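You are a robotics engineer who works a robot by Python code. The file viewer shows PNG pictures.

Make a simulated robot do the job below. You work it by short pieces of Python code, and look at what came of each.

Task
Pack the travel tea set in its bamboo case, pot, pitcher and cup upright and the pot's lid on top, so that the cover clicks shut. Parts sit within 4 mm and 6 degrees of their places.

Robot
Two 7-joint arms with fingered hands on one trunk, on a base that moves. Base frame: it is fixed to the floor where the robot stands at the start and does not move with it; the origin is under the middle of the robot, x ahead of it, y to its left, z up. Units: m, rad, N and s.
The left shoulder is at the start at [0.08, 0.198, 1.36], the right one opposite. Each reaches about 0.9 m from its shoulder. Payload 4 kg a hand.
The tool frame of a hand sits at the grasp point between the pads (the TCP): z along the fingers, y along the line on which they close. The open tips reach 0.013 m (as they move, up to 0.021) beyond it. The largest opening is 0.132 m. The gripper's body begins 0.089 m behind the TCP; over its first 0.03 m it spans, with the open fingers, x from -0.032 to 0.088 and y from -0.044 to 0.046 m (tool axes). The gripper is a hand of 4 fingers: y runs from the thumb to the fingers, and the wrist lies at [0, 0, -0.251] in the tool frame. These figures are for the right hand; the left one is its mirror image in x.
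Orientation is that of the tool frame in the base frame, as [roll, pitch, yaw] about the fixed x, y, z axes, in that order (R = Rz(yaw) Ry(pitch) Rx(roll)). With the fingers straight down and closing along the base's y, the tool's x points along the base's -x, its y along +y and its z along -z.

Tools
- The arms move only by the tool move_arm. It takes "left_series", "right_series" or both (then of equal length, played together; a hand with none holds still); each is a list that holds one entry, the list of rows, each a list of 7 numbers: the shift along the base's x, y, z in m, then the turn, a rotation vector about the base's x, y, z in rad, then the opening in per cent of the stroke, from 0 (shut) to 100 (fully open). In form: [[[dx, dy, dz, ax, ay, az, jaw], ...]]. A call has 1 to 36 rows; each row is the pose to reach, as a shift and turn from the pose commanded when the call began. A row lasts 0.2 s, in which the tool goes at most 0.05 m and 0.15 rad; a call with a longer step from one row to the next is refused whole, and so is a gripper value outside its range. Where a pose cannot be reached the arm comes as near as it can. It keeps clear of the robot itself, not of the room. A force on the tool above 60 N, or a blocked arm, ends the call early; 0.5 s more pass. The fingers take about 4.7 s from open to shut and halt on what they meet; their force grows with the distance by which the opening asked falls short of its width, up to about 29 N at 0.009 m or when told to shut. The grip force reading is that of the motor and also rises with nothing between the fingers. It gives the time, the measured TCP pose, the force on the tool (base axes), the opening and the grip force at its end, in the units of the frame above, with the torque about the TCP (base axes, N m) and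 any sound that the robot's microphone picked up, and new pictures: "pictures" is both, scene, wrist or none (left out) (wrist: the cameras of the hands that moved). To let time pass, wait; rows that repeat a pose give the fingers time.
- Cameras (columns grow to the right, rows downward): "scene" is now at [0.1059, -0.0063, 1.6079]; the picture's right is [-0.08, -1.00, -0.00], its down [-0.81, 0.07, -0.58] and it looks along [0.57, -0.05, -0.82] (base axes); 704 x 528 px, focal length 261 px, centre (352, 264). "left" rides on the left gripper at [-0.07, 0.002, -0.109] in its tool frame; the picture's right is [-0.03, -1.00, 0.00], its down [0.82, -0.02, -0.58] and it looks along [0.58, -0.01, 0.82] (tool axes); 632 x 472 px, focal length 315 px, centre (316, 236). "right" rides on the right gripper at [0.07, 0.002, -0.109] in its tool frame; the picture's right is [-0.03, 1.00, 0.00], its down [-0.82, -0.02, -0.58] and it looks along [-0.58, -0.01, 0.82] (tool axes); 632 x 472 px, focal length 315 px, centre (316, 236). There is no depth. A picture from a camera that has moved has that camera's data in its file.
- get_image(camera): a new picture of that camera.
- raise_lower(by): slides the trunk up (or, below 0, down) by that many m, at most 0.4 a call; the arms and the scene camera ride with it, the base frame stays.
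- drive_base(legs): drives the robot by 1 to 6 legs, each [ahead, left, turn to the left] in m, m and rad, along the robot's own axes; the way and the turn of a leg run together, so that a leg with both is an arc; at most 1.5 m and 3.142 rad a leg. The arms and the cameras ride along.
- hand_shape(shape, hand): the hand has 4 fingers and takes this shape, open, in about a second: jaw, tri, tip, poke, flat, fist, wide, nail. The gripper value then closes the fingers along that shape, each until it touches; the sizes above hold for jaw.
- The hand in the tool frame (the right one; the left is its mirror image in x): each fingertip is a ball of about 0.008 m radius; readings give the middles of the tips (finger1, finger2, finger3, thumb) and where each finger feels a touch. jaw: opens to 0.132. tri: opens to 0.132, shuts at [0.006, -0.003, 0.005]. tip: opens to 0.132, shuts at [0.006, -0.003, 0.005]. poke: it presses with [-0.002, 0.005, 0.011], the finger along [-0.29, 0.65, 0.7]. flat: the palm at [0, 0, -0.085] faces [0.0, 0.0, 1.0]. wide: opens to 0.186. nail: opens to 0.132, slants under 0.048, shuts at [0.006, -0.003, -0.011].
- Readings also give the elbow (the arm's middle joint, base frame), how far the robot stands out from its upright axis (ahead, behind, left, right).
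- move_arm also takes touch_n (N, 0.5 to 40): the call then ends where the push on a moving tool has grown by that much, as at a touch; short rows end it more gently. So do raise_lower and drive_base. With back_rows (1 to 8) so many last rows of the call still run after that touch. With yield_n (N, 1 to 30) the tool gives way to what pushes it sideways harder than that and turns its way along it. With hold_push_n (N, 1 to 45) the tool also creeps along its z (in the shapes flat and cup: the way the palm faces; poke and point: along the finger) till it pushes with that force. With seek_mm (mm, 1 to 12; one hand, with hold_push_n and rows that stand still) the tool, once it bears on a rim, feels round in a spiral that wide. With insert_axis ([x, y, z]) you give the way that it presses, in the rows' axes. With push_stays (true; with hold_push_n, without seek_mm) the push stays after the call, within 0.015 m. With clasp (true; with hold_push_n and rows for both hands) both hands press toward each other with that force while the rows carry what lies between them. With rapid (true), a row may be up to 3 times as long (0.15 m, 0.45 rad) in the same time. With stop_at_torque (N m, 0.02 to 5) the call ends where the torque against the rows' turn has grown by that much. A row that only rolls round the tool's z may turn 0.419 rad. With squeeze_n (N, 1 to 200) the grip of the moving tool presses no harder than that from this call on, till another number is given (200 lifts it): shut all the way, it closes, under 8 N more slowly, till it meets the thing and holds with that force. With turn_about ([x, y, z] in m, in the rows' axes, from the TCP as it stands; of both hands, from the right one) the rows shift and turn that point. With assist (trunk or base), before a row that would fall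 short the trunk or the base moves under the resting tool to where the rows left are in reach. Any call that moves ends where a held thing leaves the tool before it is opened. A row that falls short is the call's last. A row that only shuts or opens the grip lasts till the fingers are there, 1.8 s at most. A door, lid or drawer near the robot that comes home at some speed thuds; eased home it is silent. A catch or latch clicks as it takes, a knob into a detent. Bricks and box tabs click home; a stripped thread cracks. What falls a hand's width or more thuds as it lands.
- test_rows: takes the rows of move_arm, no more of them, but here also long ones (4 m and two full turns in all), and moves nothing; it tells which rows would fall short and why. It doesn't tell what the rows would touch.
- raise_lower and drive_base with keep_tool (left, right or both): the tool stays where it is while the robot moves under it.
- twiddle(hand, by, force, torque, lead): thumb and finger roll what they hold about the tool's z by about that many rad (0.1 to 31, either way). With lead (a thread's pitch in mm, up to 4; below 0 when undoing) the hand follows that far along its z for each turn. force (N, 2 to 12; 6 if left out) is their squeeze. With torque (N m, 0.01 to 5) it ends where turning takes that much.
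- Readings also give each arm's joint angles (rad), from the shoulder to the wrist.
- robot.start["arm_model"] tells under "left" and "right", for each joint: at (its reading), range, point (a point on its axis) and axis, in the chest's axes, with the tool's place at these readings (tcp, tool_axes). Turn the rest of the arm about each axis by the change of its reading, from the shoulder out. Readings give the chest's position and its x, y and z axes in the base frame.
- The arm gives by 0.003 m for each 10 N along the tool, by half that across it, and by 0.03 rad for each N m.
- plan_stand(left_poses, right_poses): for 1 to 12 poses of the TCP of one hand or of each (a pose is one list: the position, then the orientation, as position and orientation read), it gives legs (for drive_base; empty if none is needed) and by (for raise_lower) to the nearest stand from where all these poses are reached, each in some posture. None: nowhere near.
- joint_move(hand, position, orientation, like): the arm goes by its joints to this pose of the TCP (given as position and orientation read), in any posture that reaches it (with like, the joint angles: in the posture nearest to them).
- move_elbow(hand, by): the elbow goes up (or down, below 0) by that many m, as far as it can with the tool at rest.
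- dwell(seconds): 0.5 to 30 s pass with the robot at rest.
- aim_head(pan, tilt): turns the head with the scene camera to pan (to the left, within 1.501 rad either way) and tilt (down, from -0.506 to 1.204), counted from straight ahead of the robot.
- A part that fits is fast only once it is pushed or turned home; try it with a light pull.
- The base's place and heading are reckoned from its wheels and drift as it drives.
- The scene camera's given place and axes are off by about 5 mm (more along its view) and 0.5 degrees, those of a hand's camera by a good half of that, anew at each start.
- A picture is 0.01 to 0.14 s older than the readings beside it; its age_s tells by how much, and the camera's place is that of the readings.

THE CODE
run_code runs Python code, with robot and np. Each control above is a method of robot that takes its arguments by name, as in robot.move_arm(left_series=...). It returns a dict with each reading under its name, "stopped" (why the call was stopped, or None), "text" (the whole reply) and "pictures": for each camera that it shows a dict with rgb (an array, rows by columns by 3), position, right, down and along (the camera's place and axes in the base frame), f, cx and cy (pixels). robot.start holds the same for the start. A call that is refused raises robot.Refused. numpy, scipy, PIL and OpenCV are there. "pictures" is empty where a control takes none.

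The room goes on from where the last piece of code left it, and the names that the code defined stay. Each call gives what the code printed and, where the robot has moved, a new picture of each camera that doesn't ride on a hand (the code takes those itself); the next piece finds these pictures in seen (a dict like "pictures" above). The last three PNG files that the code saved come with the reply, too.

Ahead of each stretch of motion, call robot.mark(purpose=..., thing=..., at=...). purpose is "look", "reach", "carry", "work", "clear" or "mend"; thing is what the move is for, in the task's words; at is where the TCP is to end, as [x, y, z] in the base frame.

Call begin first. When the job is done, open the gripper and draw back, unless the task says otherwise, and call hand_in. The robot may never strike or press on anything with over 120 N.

Request:
begin()

```text
The code runs in /workdir/runs/start0.
clock: 0.0
left_position: [0.3653, 0.1319, 0.9579]
left_orientation: [3.141, -0.003, -3.141]
left_ft_force: [0.8, -0.2, 0.3]
left_moment: [-0.02, 0.05, 0.01]
left_width: 0.1318
left_grasp_force: 0.1
left_shape: jaw
left_fingertips: [[-0.0186, 0.0739, 0.0049], [0.0179, 0.0742, 0.0045], [0.0179, -0.0736, 0.005], [-0.0173, -0.0737, 0.0054]]
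left_joint angles: [-0.227, -0.773, 1.314, 1.464, 2.011, 2.679, -2.475]
left_elbow: [0.0812, 0.1972, 1.1159]
right_position: [0.3913, -0.2405, 0.9581]
right_orientation: [-3.141, 0.001, -3.141]
right_ft_force: [0.3, 0.8, -0.5]
right_moment: [-0.01, 0.01, 0.02]
right_width: 0.1316
right_grasp_force: 0.1
right_shape: jaw
right_fingertips: [[0.0172, 0.0744, 0.0048], [-0.0178, 0.0744, 0.0059], [-0.0182, -0.0735, 0.0051], [0.0182, -0.0744, 0.0049]]
right_joint angles: [0.14, -0.661, 1.267, 1.415, 1.974, 2.721, 0.264]
right_elbow: [0.1012, -0.2014, 1.1096]
trunk travel left (down, up): [-0.769, 0.071]
robot x, y, heading: [-0.002, 0.0014, -0.002]
stands out: [0.46, 0.275, 0.288, 0.324]
chest position: [0.0005, -0.0002, 1.3594]
chest axes: [[1.0, 0.0, -0.001], [0.0, 1.0, 0.0002], [0.001, -0.0002, 1.0]]
head pan, tilt: [-0.08, 0.955]
at 0 s; pictures: scene
```

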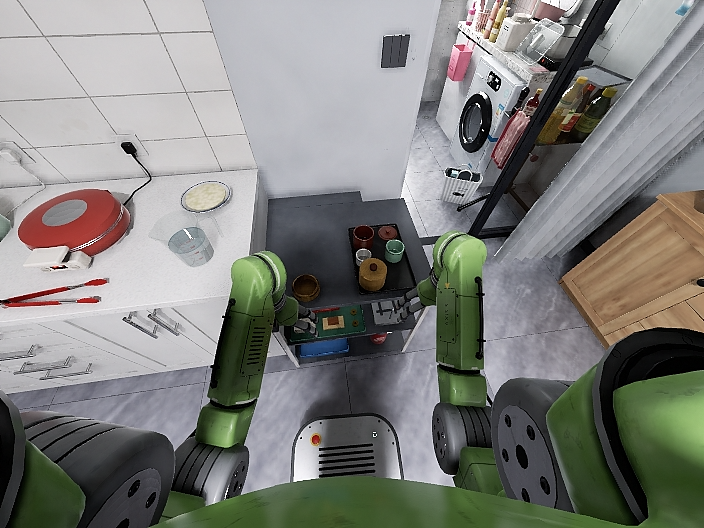

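```python
from PIL import Image
import json
print(robot.start.keys())
print(robot.start['arm_model'])
P={}
for c in ['scene','left','right']:
    r=robot.get_image(camera=c)
    p=r['pictures'][c]; P[c]=p
    print(c,{k:v for k,v in p.items() if k!='rgb'})
def crop(p,box,s,name):
    im=Image.fromarray(np.asarray(p['rgb']).astype(np.uint8)).crop(box)
    im=im.resize((int(im.width*s),int(im.height*s)),Image.BICUBIC); im.save(name)
crop(P['scene'],(260,190,440,370),6,'s.png')
crop(P['left'],(0,0,632,472),2,'l.png')
crop(P['right'],(0,0,632,472),2,'r.png')
```

```text
dict_keys(['stopped', 'text', 'clock', 'left_position', 'left_orientation', 'left_ft_force', 'left_moment', 'left_width', 'left_grasp_force', 'left_shape', 'left_fingertips', 'left_joint angles', 'left_elbow', 'right_position', 'right_orientation', 'right_ft_force', 'right_moment', 'right_width', 'right_grasp_force', 'right_shape', 'right_fingertips', 'right_joint angles', 'right_elbow', 'trunk travel left (down, up)', 'robot x, y, heading', 'stands out', 'chest position', 'chest axes', 'head pan, tilt', 'pictures', 'arm_model'])
{'left': {'at': [-0.22724, -0.77283, 1.31353, 1.46485, 2.01044, 2.6796, -2.4747], 'range': [[-1.8675, 1.8675], [-1.15192, 2.16421], [-0.45379, 1.65806], [0.03491, 2.56563], [-2.86234, 2.86234], [-2.86234, 2.86234], [-3.00197, 3.00197]], 'point': [[0.0785, 0.1978, 0.1002], [0.0786, 0.1978, 0.0002], [-0.0355, 0.2241, -0.1202], [0.0789, 0.1977, -0.2455], [0.18, 0.1743, -0.2369], [0.3632, 0.132, -0.1494], [0.3633, 0.132, -0.2194]], 'axis': [[-0.001, 0.0002, 1.0], [-0.2252, -0.9743, -0.0001], [-0.2252, -0.9743, -0.0001], [-0.2252, -0.9743, -0.0001], [-0.8833, 0.2042, -0.4221], [-0.681, 0.5357, 0.4993], [-0.0011, 0.0002, 1.0]], 'slides': [False, False, False, False, False, False, False],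 'tcp': [0.3635, 0.1319, -0.4007], 'tool_axes': [[-1.0, -0.0002, -0.0011], [-0.0002, 1.0, -0.0002], [0.0011, -0.0002, -1.0]]}, 'right': {'at': [0.13928, -0.66078, 1.26659, 1.41494, 1.97414, 2.72149, 0.26407], 'range': [[-1.8675, 1.8675], [-1.15192, 2.16421], [-0.45379, 1.65806], [0.03491, 2.56563], [-2.86234, 2.86234], [-2.86234, 2.86234], [-3.00197, 3.00197]], 'point': [[0.0785, -0.1973, 0.1003], [0.0786, -0.1973, 0.0003], [-0.0233, -0.183, -0.1324], [0.1008, -0.2004, -0.2498], [0.2034, -0.2148, -0.2397], [0.3883, -0.2407, -0.1493], [0.3884, -0.2407, -0.2193]], 'axis': [[0.001, -0.0002, -1.0], [-0.1388, -0.9903, 0.0], [-0.1388, -0.9903, 0.0], [-0.1388, -0.9903, 0.0], [0.8913, -0.1249, 0.4359], [0.8368, 0.2258, -0.4988], [0.0017, 0.0, -1.0]], 'slides': [False, False, False, False, False, False, False], 'tcp': [0.3887, -0.2407, -0.4006], 'tool_axes': [[-1.0, 0.0002, -0.0016], [0.0002, 1.0, 0.0], [0.0017, 0.0, -1.0]]}}
scene {'position': array([ 0.1059, -0.0063,  1.6079]), 'right': array([-8.090e-02, -9.967e-01, -1.000e-04]), 'down': array([-0.8145,  0.0662, -0.5764]), 'along': array([ 0.5745, -0.0466, -0.8171]), 'f': 261.0, 'cx': 352.0, 'cy': 264.0, 'age_s': 0.047}
left {'position': array([0.4349, 0.1333, 1.067 ]), 'right': array([ 2.660e-02, -9.997e-01, -6.000e-04]), 'down': array([-0.8156, -0.0221,  0.5783]), 'along': array([-0.5781, -0.0149, -0.8159]), 'f': 315.1, 'cx': 316.0, 'cy': 236.0, 'age_s': 0.015}
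right {'position': array([ 0.3213, -0.2393,  1.0667]), 'right': array([ 2.500e-02,  9.997e-01, -4.000e-04]), 'down': array([ 0.8164, -0.0203,  0.577 ]), 'along': array([ 0.5769, -0.0148, -0.8167]), 'f': 315.1, 'cx': 316.0, 'cy': 236.0, 'age_s': 0.035}
at 0 s; pictures: s.png, l.png, r.png
```

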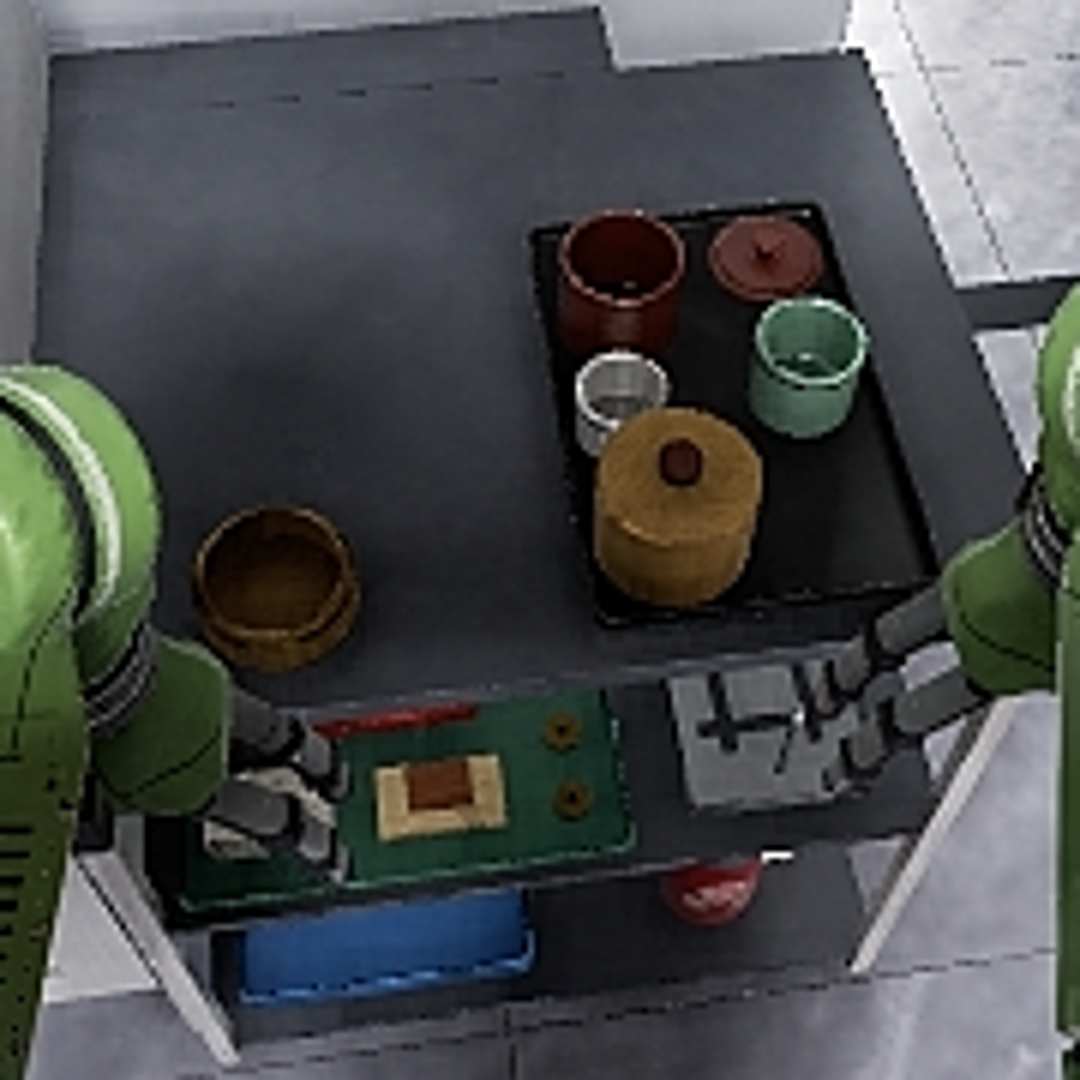

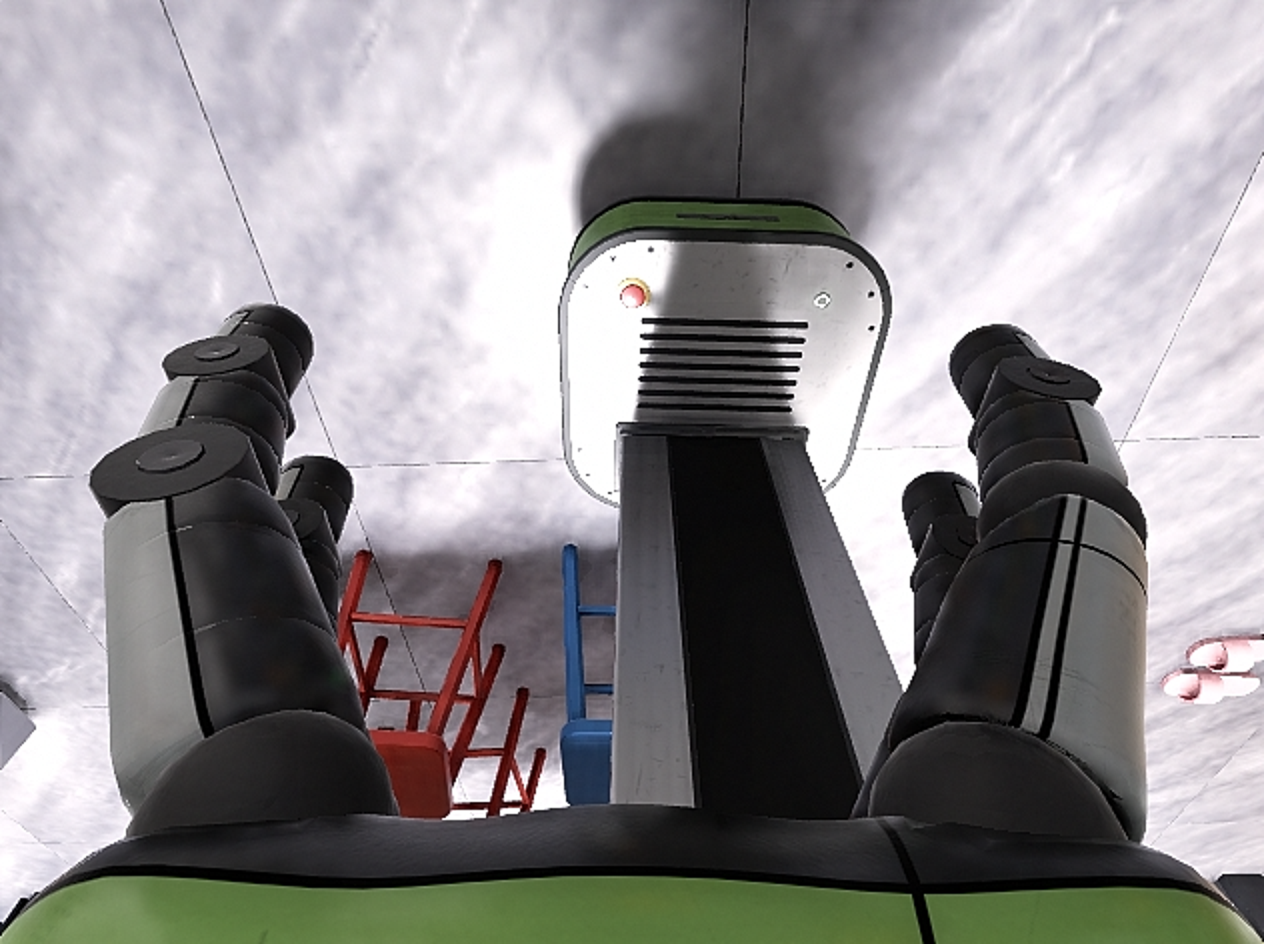

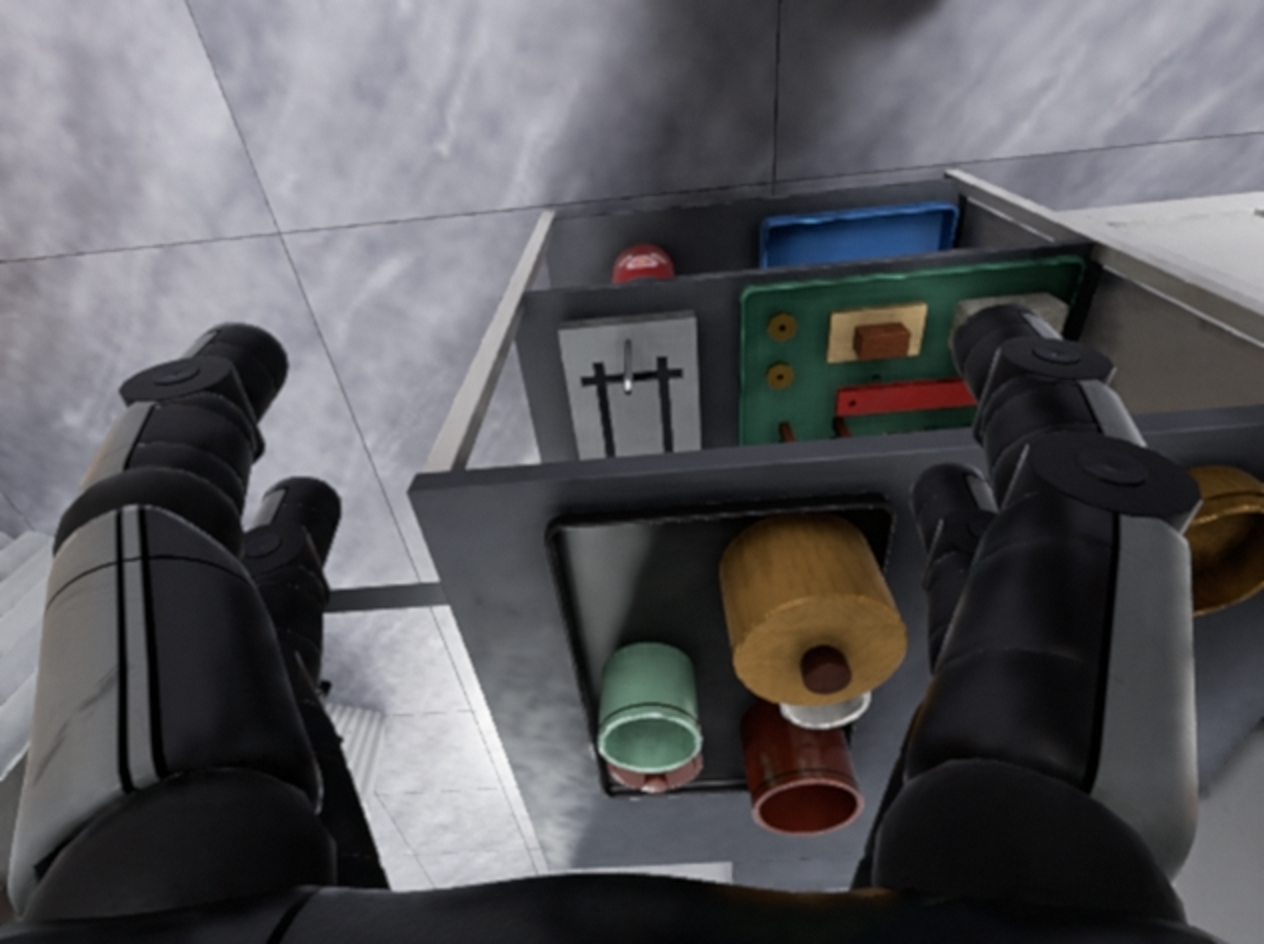

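```python
def avg(c,n=6):
    ps=[robot.get_image(camera=c)['pictures'][c] for i in range(n)]
    p=dict(ps[-1]); p['rgb']=np.mean([np.asarray(q['rgb'],float) for q in ps],0); return p
P0={c:avg(c) for c in ['scene','right']}
def ray(p,u,v):
    d=np.array(p['along'])+np.array(p['right'])*(u-p['cx'])/p['f']+np.array(p['down'])*(v-p['cy'])/p['f']
    return np.array(p['position']),d/np.linalg.norm(d)
def proj(p,X):
    d=np.asarray(X)-p['position']; z=d@p['along']
    return np.stack([p['cx']+p['f']*(d@p['right'])/z,p['cy']+p['f']*(d@p['down'])/z],-1)
def tri(obs):
    A=np.zeros((3,3));b=np.zeros(3)
    for p,u,v in obs:
        o,d=ray(p,u,v);M=np.eye(3)-np.outer(d,d);A+=M;b+=M@o
    X=np.linalg.solve(A,b)
    return X,[np.round(proj(p,X)-[u,v],2) for p,u,v in obs]
def onz(p,u,v,z):
    o,d=ray(p,u,v);return o+d*(z-o[2])/d[2]
crop(P0['scene'],(335,212,425,302),12,'s.png')
crop(P0['right'],(270,235,470,435),5,'r.png')
crop(P0['scene'],(280,262,340,322),12,'s2.png')
```

```text
at 0 s; pictures: s.png, r.png, s2.png
```

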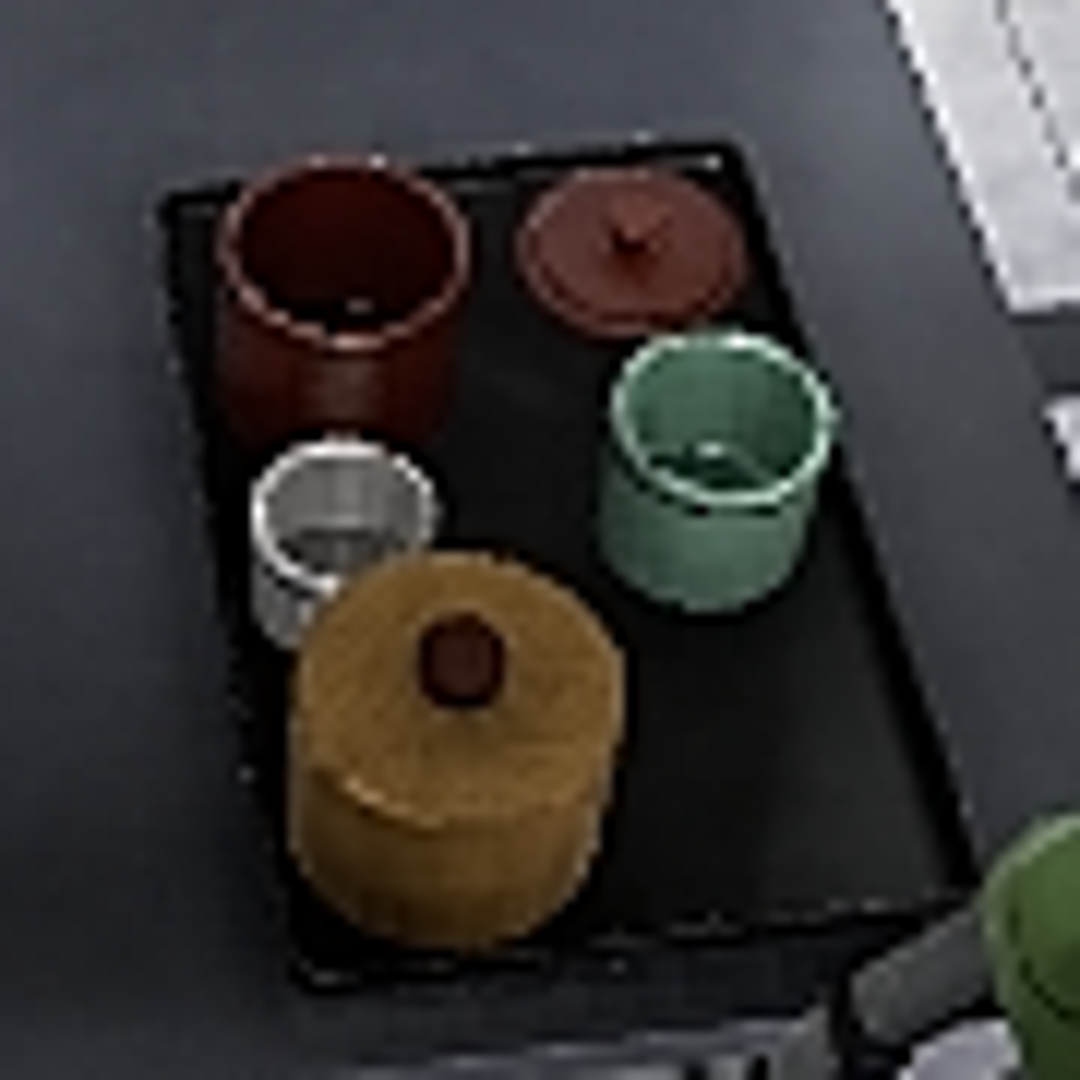

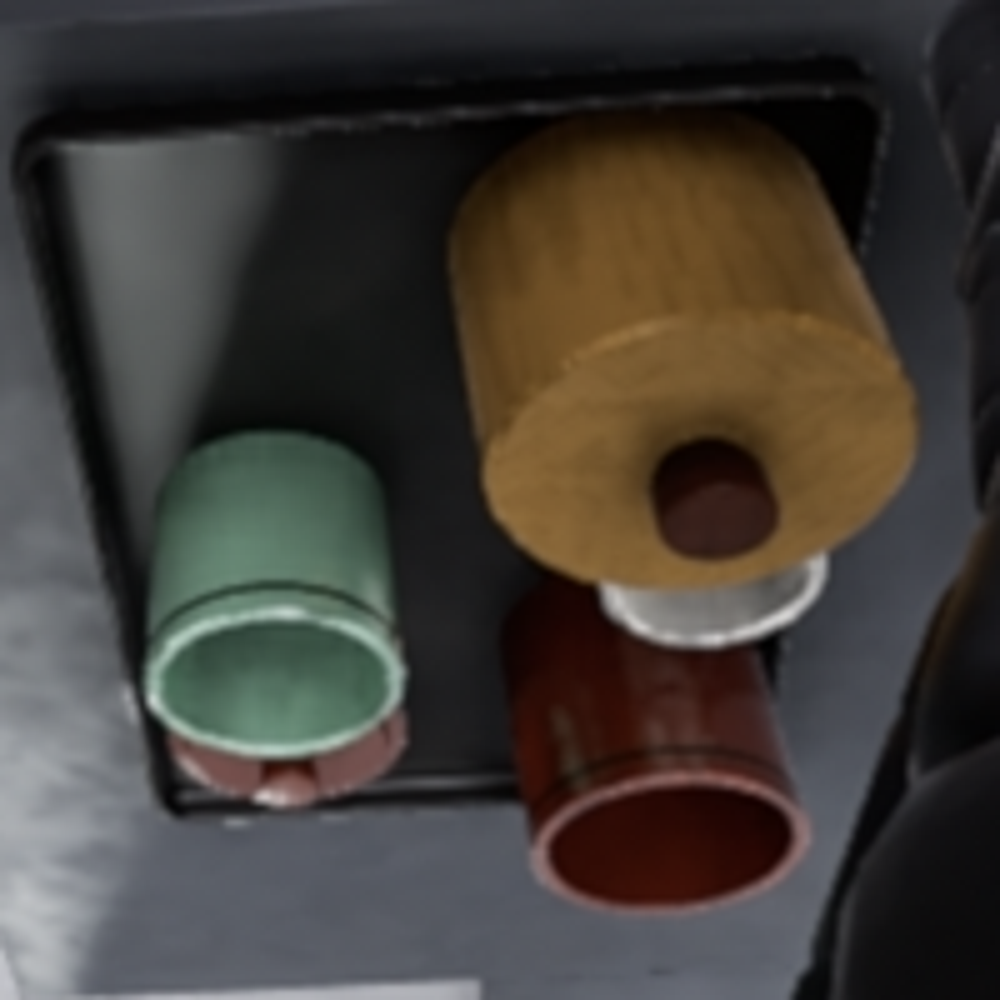

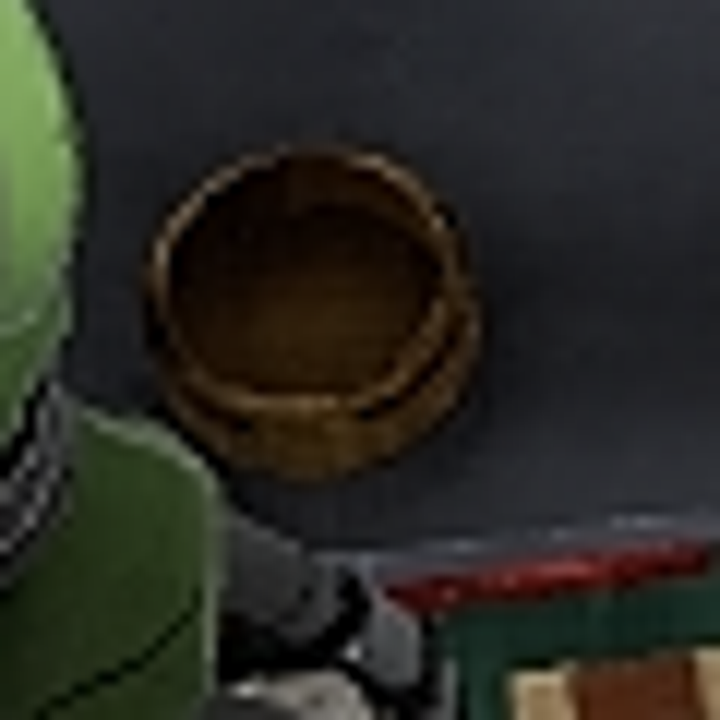

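```python
from scipy.optimize import least_squares
S=P0['scene'];Rr=P0['right']
def cv(pts,x0,y0,s): return [(x0+x/s,y0+y/s) for x,y in pts]
sc=lambda pts:cv(pts,335,212,12); rc=lambda pts:cv(pts,270,235,5)
def fitc(obs,x0,fixz=None,fixr=None):
    # obs: list of (p,pts)
    def un(x):
        return x[0],x[1],(fixz if fixz is not None else x[2]),(fixr if fixr is not None else x[3])
    t=np.linspace(0,2*np.pi,1440)
    def res(x):
        cx,cy,z,r=un(x);o=[]
        C=np.stack([cx+r*np.cos(t),cy+r*np.sin(t),z+0*t],1)
        for p,pts in obs:
            for u,v in pts:
                X=onz(p,u,v,z);d=X[:2]-[cx,cy];n=np.linalg.norm(d)
                Y=np.r_[np.array([cx,cy])+d/n*r,z]
                T=np.r_[-d[1],d[0],0]/n*1e-4
                a=proj(p,Y);b=proj(p,Y+T)-a;b/=np.linalg.norm(b)
                e=np.array([u,v])-a
                o.append(e[0]*b[1]-e[1]*b[0])
        return np.array(o)
    s=least_squares(res,x0,x_scale=1e-3)
    return np.round(un(s.x),4),round(float(np.sqrt(np.mean(s.fun**2))),2)
print('pot',fitc([(S,sc([(218,250),(470,250),(345,155),(345,347),(255,315),(435,315),(255,185),(435,185)])),(Rr,rc([(530,858),(810,828),(670,770),(660,912),(580,790),(760,780),(760,888),(570,900)]))],[.7,-.1,.8,.04]))
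print('pitcher',fitc([(S,sc([(610,415),(835,420),(720,332),(725,505),(642,475),(803,480),(642,358),(803,358)])),(Rr,rc([(146,690),(405,678),(275,606),(275,756),(190,627),(360,622),(190,738),(365,730)]))],[.7,-.1,.8,.04]))
print('cover',fitc([(S,sc([(295,690),(626,680),(460,548),(460,822),(345,780),(578,780),(345,590),(578,590)])),(Rr,rc([(484,475),(918,420),(720,310),(680,590),(570,358),(850,335),(850,535),(550,560)]))],[.6,-.1,.8,.04]))
print('cup',fitc([(S,sc([(250,515),(438,510),(345,437),(278,568),(278,460),(410,460)])),(Rr,rc([(602,600),(828,565),(705,647),(640,634),(790,622)]))],[.6,-.1,.8,.04]))
print('knob',tri([(S,*sc([(463,655)])[0]),(Rr,*rc([(720,517)])[0])]))
print('lidknob',tri([(S,*sc([(632,225)])[0]),(Rr,*rc([(287,795)])[0])]))
print('tray',tri([(S,*sc([(305,985)])[0]),(Rr,*rc([(875,90)])[0])]),tri([(S,*sc([(735,140)])[0]),(Rr,*rc([(172,812)])[0])]))
for z in [.74,.76,.78,.8]:
    print('case',fitc([(S,cv([(148,275),(460,275),(305,145),(305,412),(190,365),(415,370),(195,183),(415,183)],280,262,12))],[.55,.1,.8,.04],fixz=z))
print('coverbot',fitc([(S,sc([(288,820),(450,948),(340,910),(560,905)])),(Rr,rc([(450,240),(500,155),(570,117),(770,125),(810,170)]))],[.6,-.1,.75,.05]))
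print('pitchbot',fitc([(S,sc([(600,525),(705,610),(630,583),(780,580)])),(Rr,rc([(158,505),(200,448),(270,430),(340,447),(382,495)]))],[.7,-.2,.75,.04]))
```

```text
pot (array([ 0.8149, -0.116 ,  0.8195,  0.0429]), 0.8)
pitcher (array([ 0.7403, -0.2358,  0.8102,  0.0372]), 1.15)
cover (array([ 0.6395, -0.1313,  0.8143,  0.0521]), 0.71)
cup (array([ 0.7293, -0.1067,  0.7862,  0.0327]), 0.89)
knob (array([ 0.63729913, -0.129479  ,  0.83030763]), [array([ 0.44, -0.59]), array([ 1.3 , -1.77])])
lidknob (array([ 0.85611572, -0.22701951,  0.77684956]), [array([ 1.46, -0.91]), array([ 3.49, -2.42])])
tray (array([ 0.57690296, -0.07716608,  0.74370602]), [array([ 0.27, -0.84]), array([ 0.94, -2.34])]) (array([ 0.91113998, -0.27352913,  0.75595057]), [array([ 0.61, -0.34]), array([ 1.35, -0.86])])
case (array([0.6329, 0.131 , 0.74  , 0.0496]), 0.45)
case (array([0.6207, 0.1279, 0.76  , 0.0485]), 0.45)
case (array([0.6086, 0.1247, 0.78  , 0.0474]), 0.45)
case (array([0.5964, 0.1215, 0.8   , 0.0462]), 0.45)
coverbot (array([ 0.6444, -0.1301,  0.7324,  0.0533]), 0.3)
pitchbot (array([-159.7149,    4.0781,    0.7574,  160.4836]), 4.75)
at 0 s; pictures: none, as the robot has not moved
```

```python
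dn=[np.pi,0,np.pi]
poses=[[.815,-.116,.80]+dn,[.815,-.116,.95]+dn,[.86,-.23,.755]+dn,[.86,-.23,.90]+dn,[.61,.125,.79]+dn,[.61,.125,.98]+dn,[.64,-.13,.8]+dn,[.64,-.13,.98]+dn]
print(robot.plan_stand(right_poses=poses)['text'])
for z in [0.2,0.25,0.3]: print('base front',onz(S,345,414,z))
print('table front',onz(S,320,307,.735),onz(S,400,298,.735),'legs',onz(S,299,367,0),onz(S,403,352,0))
print('right corner',onz(Rr,206,244,.735))
L=P['left']
print(tri([(S,316,440),(L,316.5,147.5)]))
print(onz(L,360,115,.28),onz(L,360,100,.1))
print('counter corner',[onz(S,258,170,z) for z in (.85,.9)],[onz(S,232,293,z) for z in (.85,.9)])
```

```text
legs: [[0.225, -0.15, 0.0], [0.0, 0.0, 0.524]]
by: 0.0
base front [0.23900307 0.01598562 0.2       ]
base front [0.23427607 0.01519417 0.25      ]
base front [0.22954906 0.01440272 0.3       ]
table front [0.53680282 0.07649391 0.735     ] [ 0.54960544 -0.22278953  0.735     ] legs [0.52074371 0.27373412 0.        ] [ 0.55748246 -0.35449904  0.        ]
right corner [ 0.56489077 -0.38999048  0.735     ]
(array([0.14906205, 0.13419037, 0.27486107]), [array([ 2.21, -1.01]), array([-3.61,  1.14])])
[0.23687813 0.02260275 0.28      ] [0.23310699 0.00175312 0.1       ]
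counter corner [array([1.22132854, 0.35248828, 0.85      ]), array([1.14774175, 0.32881838, 0.9       ])] [array([0.55421992, 0.35412111, 0.85      ]), array([0.52464347, 0.33034349, 0.9       ])]
at 0 s; pictures: scene
```

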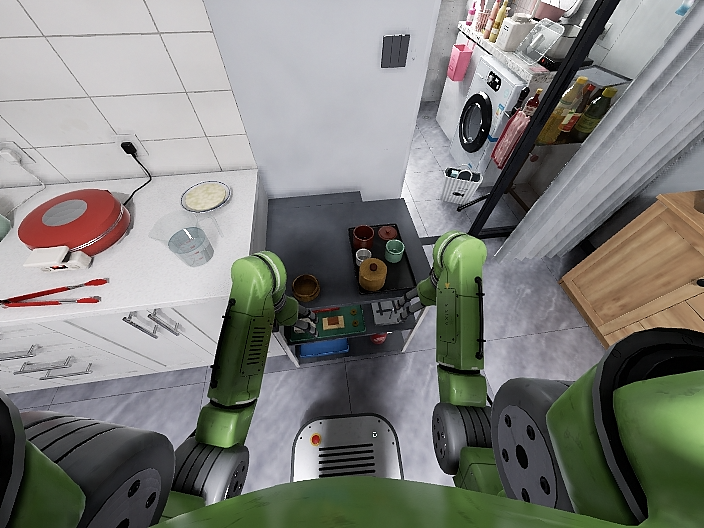

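```python
from scipy.spatial.transform import Rotation as Ro
AM=robot.start['arm_model']
def fk(h,q):
    m=AM[h];R=np.eye(3);t=np.zeros(3);pts=[]
    for i in range(7):
        p=np.array(m['point'][i]);a=np.array(m['axis'][i]);a=a/np.linalg.norm(a)
        pts.append(R@p+t)
        Ri=Ro.from_rotvec(a*(q[i]-m['at'][i])).as_matrix()
        t=t+R@(p-Ri@p);R=R@Ri
    return R@np.array(m['tcp'])+t,R@np.array(m['tool_axes']).T,np.array(pts)
def ik(h,X,Rt,q0=None):
    m=AM[h];rg=np.array(m['range']);q0=np.array(m['at']) if q0 is None else q0
    def f(q):
        p,R,_=fk(h,q);return np.r_[(p-X)*10,Ro.from_matrix(R@Rt.T).as_rotvec()*2,(q-q0)*0.003]
    s=least_squares(f,q0,bounds=(rg[:,0]+.03,rg[:,1]-.03))
    return s.x,np.linalg.norm(s.fun[:3])/10,np.linalg.norm(s.fun[3:6])/2
def Rdown(yaw): return Ro.from_euler('z',yaw).as_matrix()@np.diag([-1.,1,-1])
for bx,by,dz in [(.2,0,-.12),(.2,0,-.18),(.21,.05,-.15)]:
    print(bx,by,dz)
    for p in poses:
        q,e,er=ik('right',np.array(p[:3])-[bx,by,1.3594+dz],Rdown(0))
        print('  ',p[:3],np.round(q,2),round(e,4),round(er,3),np.round(fk('right',q)[2][3]+[bx,by,1.3594+dz],2))
```

```text
0.2 0 -0.12
   [0.815, -0.116, 0.8] [-0.15  0.47  0.51  0.78  2.36  2.2   0.94] 0.0 0.0 [ 0.51 -0.16  1.03]
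   [0.815, -0.116, 0.95] [-0.15  0.52  0.83  0.7   1.88  2.82  0.46] 0.0 0.0 [ 0.53 -0.16  1.09]
   [0.86, -0.23, 0.755] [0.06 0.79 0.19 0.53 2.56 1.83 0.94] 0.0 0.0 [ 0.56 -0.21  1.06]
   [0.86, -0.23, 0.9] [0.06 0.72 0.49 0.67 2.22 2.42 0.59] 0.0 0.0 [ 0.56 -0.21  1.09]
   [0.61, 0.125, 0.79] [-0.77  0.1   0.68  1.11  2.21  2.42  1.41] 0.0 0.0 [ 0.39 -0.08  0.98]
   [0.61, 0.125, 0.98] [-0.77  0.06  1.59  0.4   1.87  2.83  1.07] 0.0 0.0 [ 0.4  -0.08  1.12]
   [0.64, -0.13, 0.8] [-0.18 -0.34  0.96  1.34  2.09  2.59  0.7 ] 0.0 0.0 [ 0.35 -0.18  0.97]
   [0.64, -0.13, 0.98] [-0.18 -0.59  1.63  1.19  1.87  2.83  0.49] 0.0265 0.171 [ 0.35 -0.18  1.05]
0.2 0 -0.18
   [0.815, -0.116, 0.8] [-0.15  0.48  0.61  0.82  2.19  2.45  0.77] 0.0 0.0 [ 0.52 -0.16  0.98]
   [0.815, -0.116, 0.95] [-0.15  0.58  1.09  0.38  1.87  2.83  0.45] 0.0 0.0 [ 0.53 -0.16  1.09]
   [0.86, -0.23, 0.755] [0.06 0.72 0.35 0.63 2.43 2.09 0.8 ] 0.0 0.0 [ 0.55 -0.21  1.  ]
   [0.86, -0.23, 0.9] [0.06 0.77 0.58 0.64 2.04 2.65 0.41] 0.0 0.0 [ 0.57 -0.21  1.06]
   [0.61, 0.125, 0.79] [-0.77  0.12  0.77  1.15  1.92  2.78  1.12] 0.0 0.0 [ 0.4  -0.08  0.94]
   [0.61, 0.125, 0.98] [-0.77  0.34  1.63  0.06  1.87  2.83  1.07] 0.0203 0.018 [ 0.42 -0.06  1.12]
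   [0.64, -0.13, 0.8] [-0.18 -0.42  1.26  1.21  1.87  2.83  0.49] 0.0 0.0 [ 0.36 -0.18  0.94]
   [0.64, -0.13, 0.98] [-0.18 -0.62  1.63  1.35  1.87  2.83  0.49] 0.044 0.315 [ 0.34 -0.19  0.98]
0.21 0.05 -0.15
   [0.815, -0.116, 0.8] [-0.06  0.38  0.64  0.85  2.25  2.38  0.74] 0.0 0.0 [ 0.51 -0.13  1.  ]
   [0.815, -0.116, 0.95] [-0.06  0.44  1.11  0.5   1.87  2.83  0.36] 0.0 0.0 [ 0.53 -0.13  1.09]
   [0.86, -0.23, 0.755] [0.14 0.7  0.32 0.61 2.48 1.99 0.77] 0.0 0.0 [ 0.56 -0.19  1.02]
   [0.86, -0.23, 0.9] [0.14 0.71 0.58 0.67 2.11 2.56 0.4 ] 0.0 0.0 [ 0.57 -0.19  1.07]
   [0.61, 0.125, 0.79] [-0.7  -0.06  0.81  1.26  2.    2.7   1.13] 0.0 0.0 [ 0.39 -0.06  0.94]
   [0.61, 0.125, 0.98] [-0.7  -0.17  1.63  0.72  1.87  2.83  1.01] 0.0338 0.123 [ 0.4  -0.06  1.06]
   [0.64, -0.13, 0.8] [-0.05 -0.45  1.14  1.33  1.98  2.72  0.46] 0.0 0.0 [ 0.35 -0.14  0.95]
   [0.64, -0.13, 0.98] [-0.05 -0.71  1.63  1.39  1.87  2.83  0.35] 0.0355 0.259 [ 0.33 -0.15  1.01]
at 0 s; pictures: none, as the robot has not moved
```

```python
robot.mark(purpose='reach',thing='pot',at=[.815,-.116,.80])
r=robot.drive_base(legs=[[0.2,0,0]])
print(r['text'])
P1={c:avg(c) for c in ['scene','right','left']}
crop(P1['scene'],(200,200,500,425),4,'s.png')
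crop(P1['right'],(0,0,632,472),2,'r.png')
crop(P1['left'],(0,0,632,472),2,'l.png')
```

```text
clock: 3.3
left_position: [0.5699, 0.1297, 0.957]
left_orientation: [3.141, -0.005, -3.141]
left_ft_force: [0.3, -0.3, 0.0]
left_moment: [-0.01, -0.04, 0.05]
left_width: 0.1318
left_grasp_force: 0.1
left_shape: jaw
left_fingertips: [[-0.0186, 0.0739, 0.0049], [0.0179, 0.0742, 0.0045], [0.0179, -0.0736, 0.005], [-0.0173, -0.0737, 0.0054]]
left_joint angles: [-0.227, -0.782, 1.333, 1.457, 2.0, 2.691, -2.484]
left_elbow: [0.2843, 0.1971, 1.114]
right_position: [0.5949, -0.2418, 0.958]
right_orientation: [-3.141, 0.0, -3.141]
right_ft_force: [-0.9, 0.6, 0.1]
right_moment: [0.02, -0.03, 0.0]
right_width: 0.1316
right_grasp_force: 0.0
right_shape: jaw
right_fingertips: [[0.0172, 0.0744, 0.0048], [-0.0178, 0.0744, 0.0059], [-0.0182, -0.0735, 0.0051], [0.0182, -0.0744, 0.0049]]
right_joint angles: [0.14, -0.649, 1.257, 1.428, 1.93, 2.772, 0.22]
right_elbow: [0.3076, -0.2022, 1.1062]
trunk travel left (down, up): [-0.766, 0.074]
robot x, y, heading: [0.2036, -0.0047, 0.001]
stands out: [0.461, 0.275, 0.289, 0.324]
chest position: [0.2074, -0.0017, 1.3569]
chest axes: [[1.0, -0.0003, -0.002], [0.0003, 1.0, 0.0002], [0.002, -0.0002, 1.0]]
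head pan, tilt: [-0.08, 0.955]
at 3 s; pictures: scene, s.png, r.png, l.png
```

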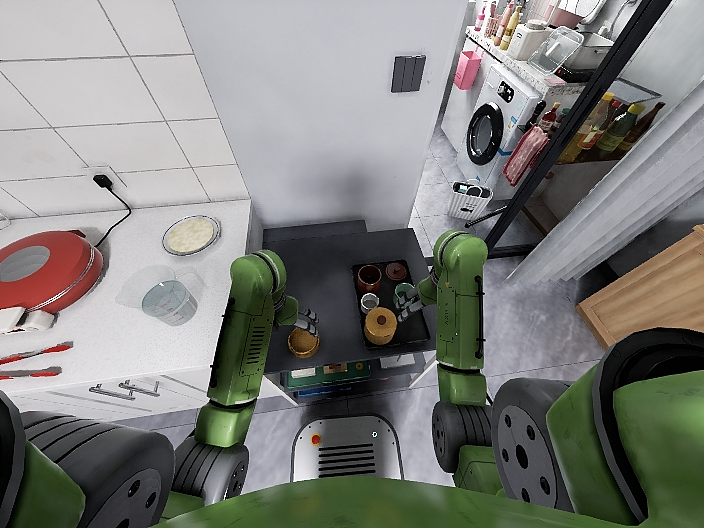

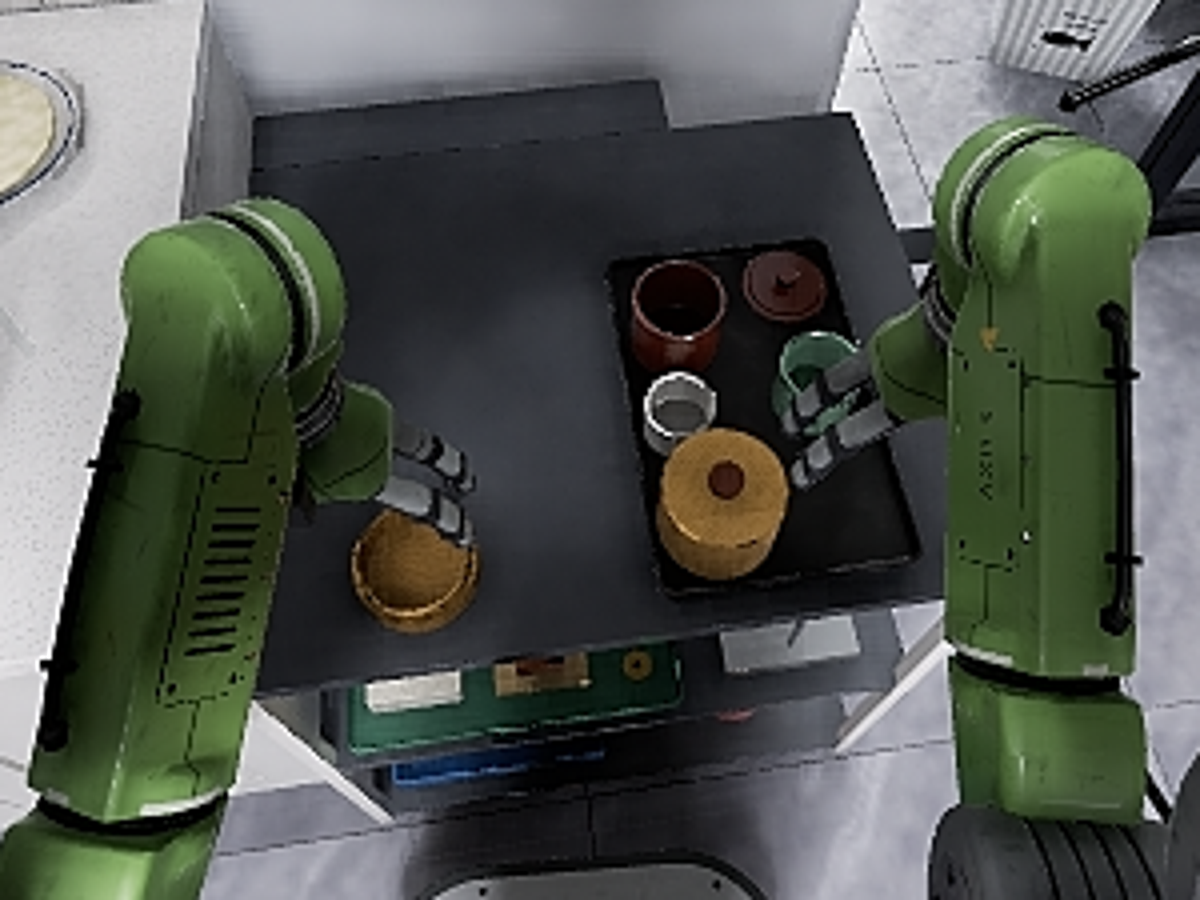

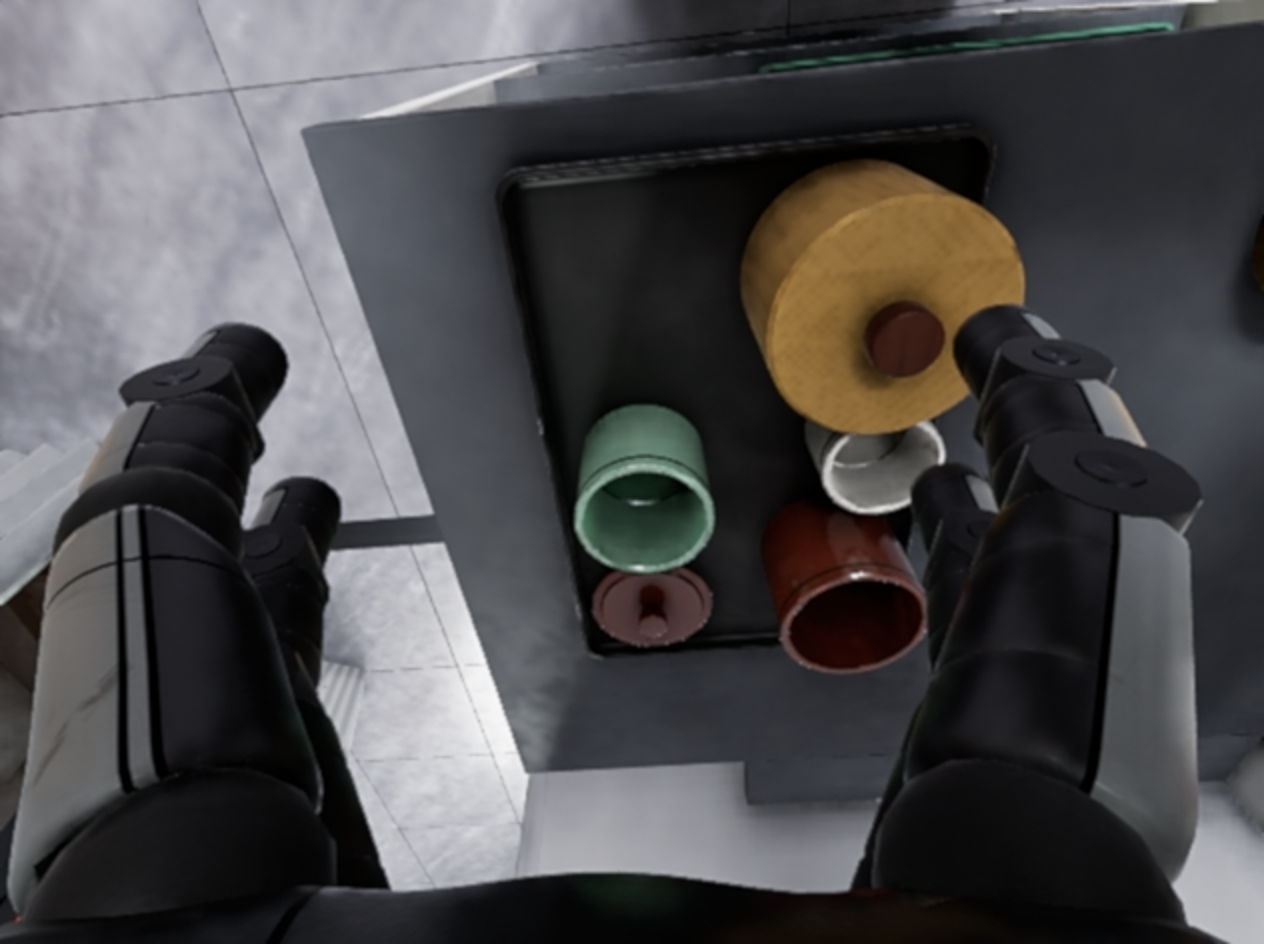

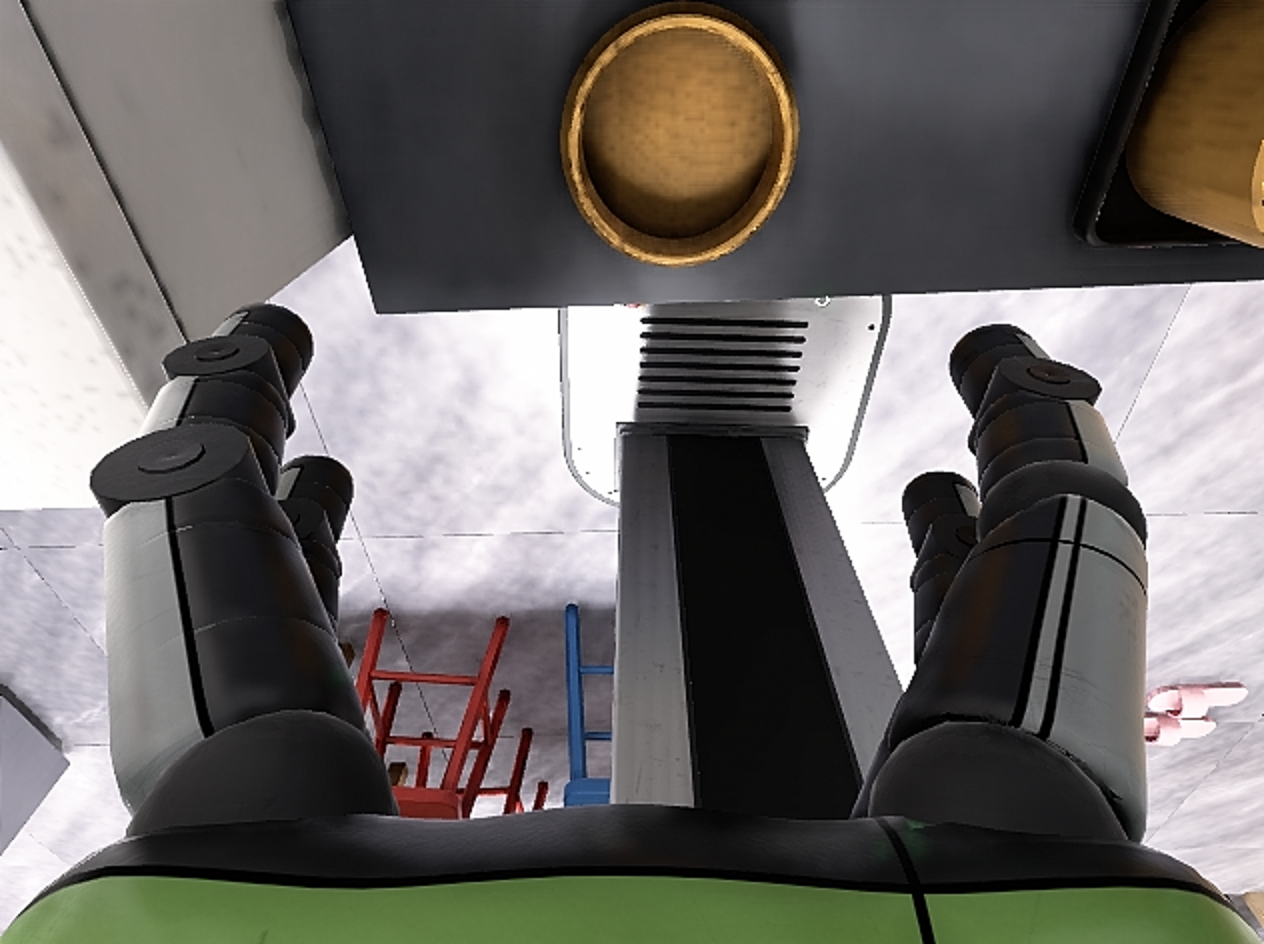

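```python
S1,R1,L1=P1['scene'],P1['right'],P1['left']
print('counter back corner',tri([(S,258,170),(S1,251,200)]))
for z in (.85,.88,.9): print(z,onz(L1,0,70,z),onz(L1,70,205,z),onz(L1,30,254,z), onz(S1,245,255,z))
h=lambda pts:cv(pts,0,0,2); s4=lambda pts:cv(pts,200,200,4)
print('pot',fitc([(R1,h([(779,632),(927,608),(855,571),(845,673),(800,590),(905,580),(905,650),(800,662)])),(S1,s4([(632,300),(727,300),(680,259),(680,341)])),(Rr,rc([(530,858),(810,828),(670,770),(660,912),(580,790),(760,780),(760,888),(570,900)]))],[.8,-.1,.8,.04]))
print('pitcher',fitc([(R1,h([(574,518),(715,515),(645,461),(645,573),(595,477),(695,477),(695,555),(595,557)])),(Rr,rc([(146,690),(405,678),(275,606),(275,756),(190,627),(360,622),(190,738),(365,730)]))],[.7,-.2,.8,.04]))
print('case',fitc([(L1,h([(568,140),(792,135),(682,14),(678,266),(603,50),(762,50),(760,225),(598,225)])),(S1,s4([(357,562),(413,613),(372,597),(456,595),(470,565),(375,522)]))],[.6,.1,.8,.04]))
print('table corner',tri([(Rr,206,244),(R1,152,64.5)]))
B=np.array([.2074,-.0017,1.3569])
for X,yaw in [([.62,.30,1.07],np.pi/2),([.66,.30,1.06],1.2),([.72,.27,1.05],.9),([.76,.24,1.0],.7)]:
    q,e,er=ik('left',np.array(X)-B,Rdown(yaw)); print(X,yaw,np.round(q,2),e,er)
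```

```text
counter back corner (array([1.15732619, 0.33194487, 0.89350958]), [array([-0.  , -0.03]), array([0.03, 0.01])])
0.85 [0.60506279 0.32389158 0.85      ] [0.51014526 0.32146177 0.85      ] [0.459271   0.37762223 0.85      ] [0.91192224 0.33292559 0.85      ]
0.88 [0.60980697 0.29717681 0.88      ] [0.52804199 0.2950837  0.88      ] [0.48421728 0.3434621  0.88      ] [0.88803983 0.3194035  0.88      ]
0.9 [0.61296976 0.27936697 0.9       ] [0.53997315 0.27749832 0.9       ] [0.50084813 0.32068869 0.9       ] [0.87211822 0.31038878 0.9       ]
pot (array([ 0.8069, -0.1199,  0.8227,  0.0421]), 1.13)
pitcher (array([ 0.7323, -0.2376,  0.8155,  0.0365]), 0.34)
case (array([0.6006, 0.1125, 0.8064, 0.0418]), 1.53)
table corner (array([ 0.55923829, -0.38728624,  0.74307842]), [array([-0.71,  0.22]), array([ 1.06, -0.09])])
[0.62, 0.3, 1.07] 1.5707963267948966 [ 0.3  -0.68  1.63  1.22  1.87  2.83 -1.57] 0.01836706240641682 0.1218418752301015
[0.66, 0.3, 1.06] 1.2 [ 0.27 -0.43  1.63  0.91  1.87  2.83 -1.91] 0.010825877609867312 0.05332724779956834
[0.72, 0.27, 1.05] 0.9 [ 0.17 -0.11  1.48  0.69  1.87  2.83 -2.11] 5.93225074626246e-07 6.521517718148683e-06
[0.76, 0.24, 1.0] 0.7 [ 0.09  0.12  0.98  0.93  1.94  2.76 -2.17] 6.706042156087289e-07 3.3250087530222755e-06
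at 3 s; pictures: none, as the robot has not moved
```

```python
last=r
def pose(hn,r=None):
    r=r or last
    return np.array(r[hn+'_position']),Ro.from_euler('xyz',r[hn+'_orientation']).as_matrix()
JAW={'left':100.,'right':100.}
def mkrows(hn,way,Rt=None,jaw=None,n=None,vmax=.04,blend=.03):
    p0,R0=pose(hn)
    W=[p0]+[np.array(w,float) for w in way]
    # polyline with rounded corners
    pts=[W[0]]
    for i in range(1,len(W)-1):
        a,b,c=W[i-1],W[i],W[i+1]
        la,lc=np.linalg.norm(a-b),np.linalg.norm(c-b);d=min(blend,la*.5,lc*.5)
        A=b+(a-b)/la*d;C=b+(c-b)/lc*d
        for t in np.linspace(0,1,12): pts.append((1-t)**2*A+2*t*(1-t)*b+t*t*C)
    pts.append(W[-1]);pts=np.array(pts)
    s=np.r_[0,np.cumsum(np.linalg.norm(np.diff(pts,axis=0),axis=1))]
    rv=np.zeros(3) if Rt is None else Ro.from_matrix(Rt@R0.T).as_rotvec()
    if n is None: n=int(max(2,np.ceil(max(s[-1]/vmax,np.linalg.norm(rv)/.13)*1.5)))
    j0=JAW[hn];j1=j0 if jaw is None else jaw
    rows=[]
    for k in range(1,n+1):
        t=k/n;u=3*t*t-2*t**3
        p=np.array([np.interp(u*s[-1],s,pts[:,i]) for i in range(3)])
        rows.append([float(x) for x in np.r_[p-p0,rv*u,j1]])
    return rows
def show(r,hn='right'):
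    print('stopped',r['stopped'],'t',r['clock'],'pos',r[hn+'_position'],'ori',r[hn+'_orientation'],'F',r[hn+'_ft_force'],'M',r[hn+'_moment'],'w',r[hn+'_width'],'g',r[hn+'_grasp_force'])
    base={'stopped','text','pictures','clock','trunk travel left (down, up)','robot x, y, heading','stands out','chest position','chest axes','head pan, tilt'}|{a+'_'+b for a in('left','right') for b in('position','orientation','ft_force','moment','width','grasp_force','shape','fingertips','joint angles','elbow')}
    for k in r:
        if k not in base: print('  ',k,r[k])
def go(right=None,left=None,**kw):
    global last
    a={}
    if right is not None: a['right_series']=[right];JAW['right']=right[-1][6]
    if left is not None: a['left_series']=[left];JAW['left']=left[-1][6]
    last=robot.move_arm(**a,**kw);show(last,'right' if right is not None else 'left');return last
rr=mkrows('right',[[.806,-.12,.99]],Rdown(0),jaw=85,n=12)
ll=mkrows('left',[[.72,.28,1.048]],Rdown(.95),n=12)
t=robot.test_rows(right_series=[rr],left_series=[ll]);print(t['text'])
```

```text
every row is in reach
left fingertips at the last pose, as now bent (base frame): [[0.669, 0.339, 1.045], [0.648, 0.309, 1.045], [0.768, 0.223, 1.045], [0.789, 0.253, 1.045]]
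right fingertips at the last pose, as now bent (base frame): [[0.787, -0.046, 0.986], [0.823, -0.046, 0.986], [0.823, -0.194, 0.986], [0.787, -0.194, 0.986]]
at 3 s; pictures: scene
```

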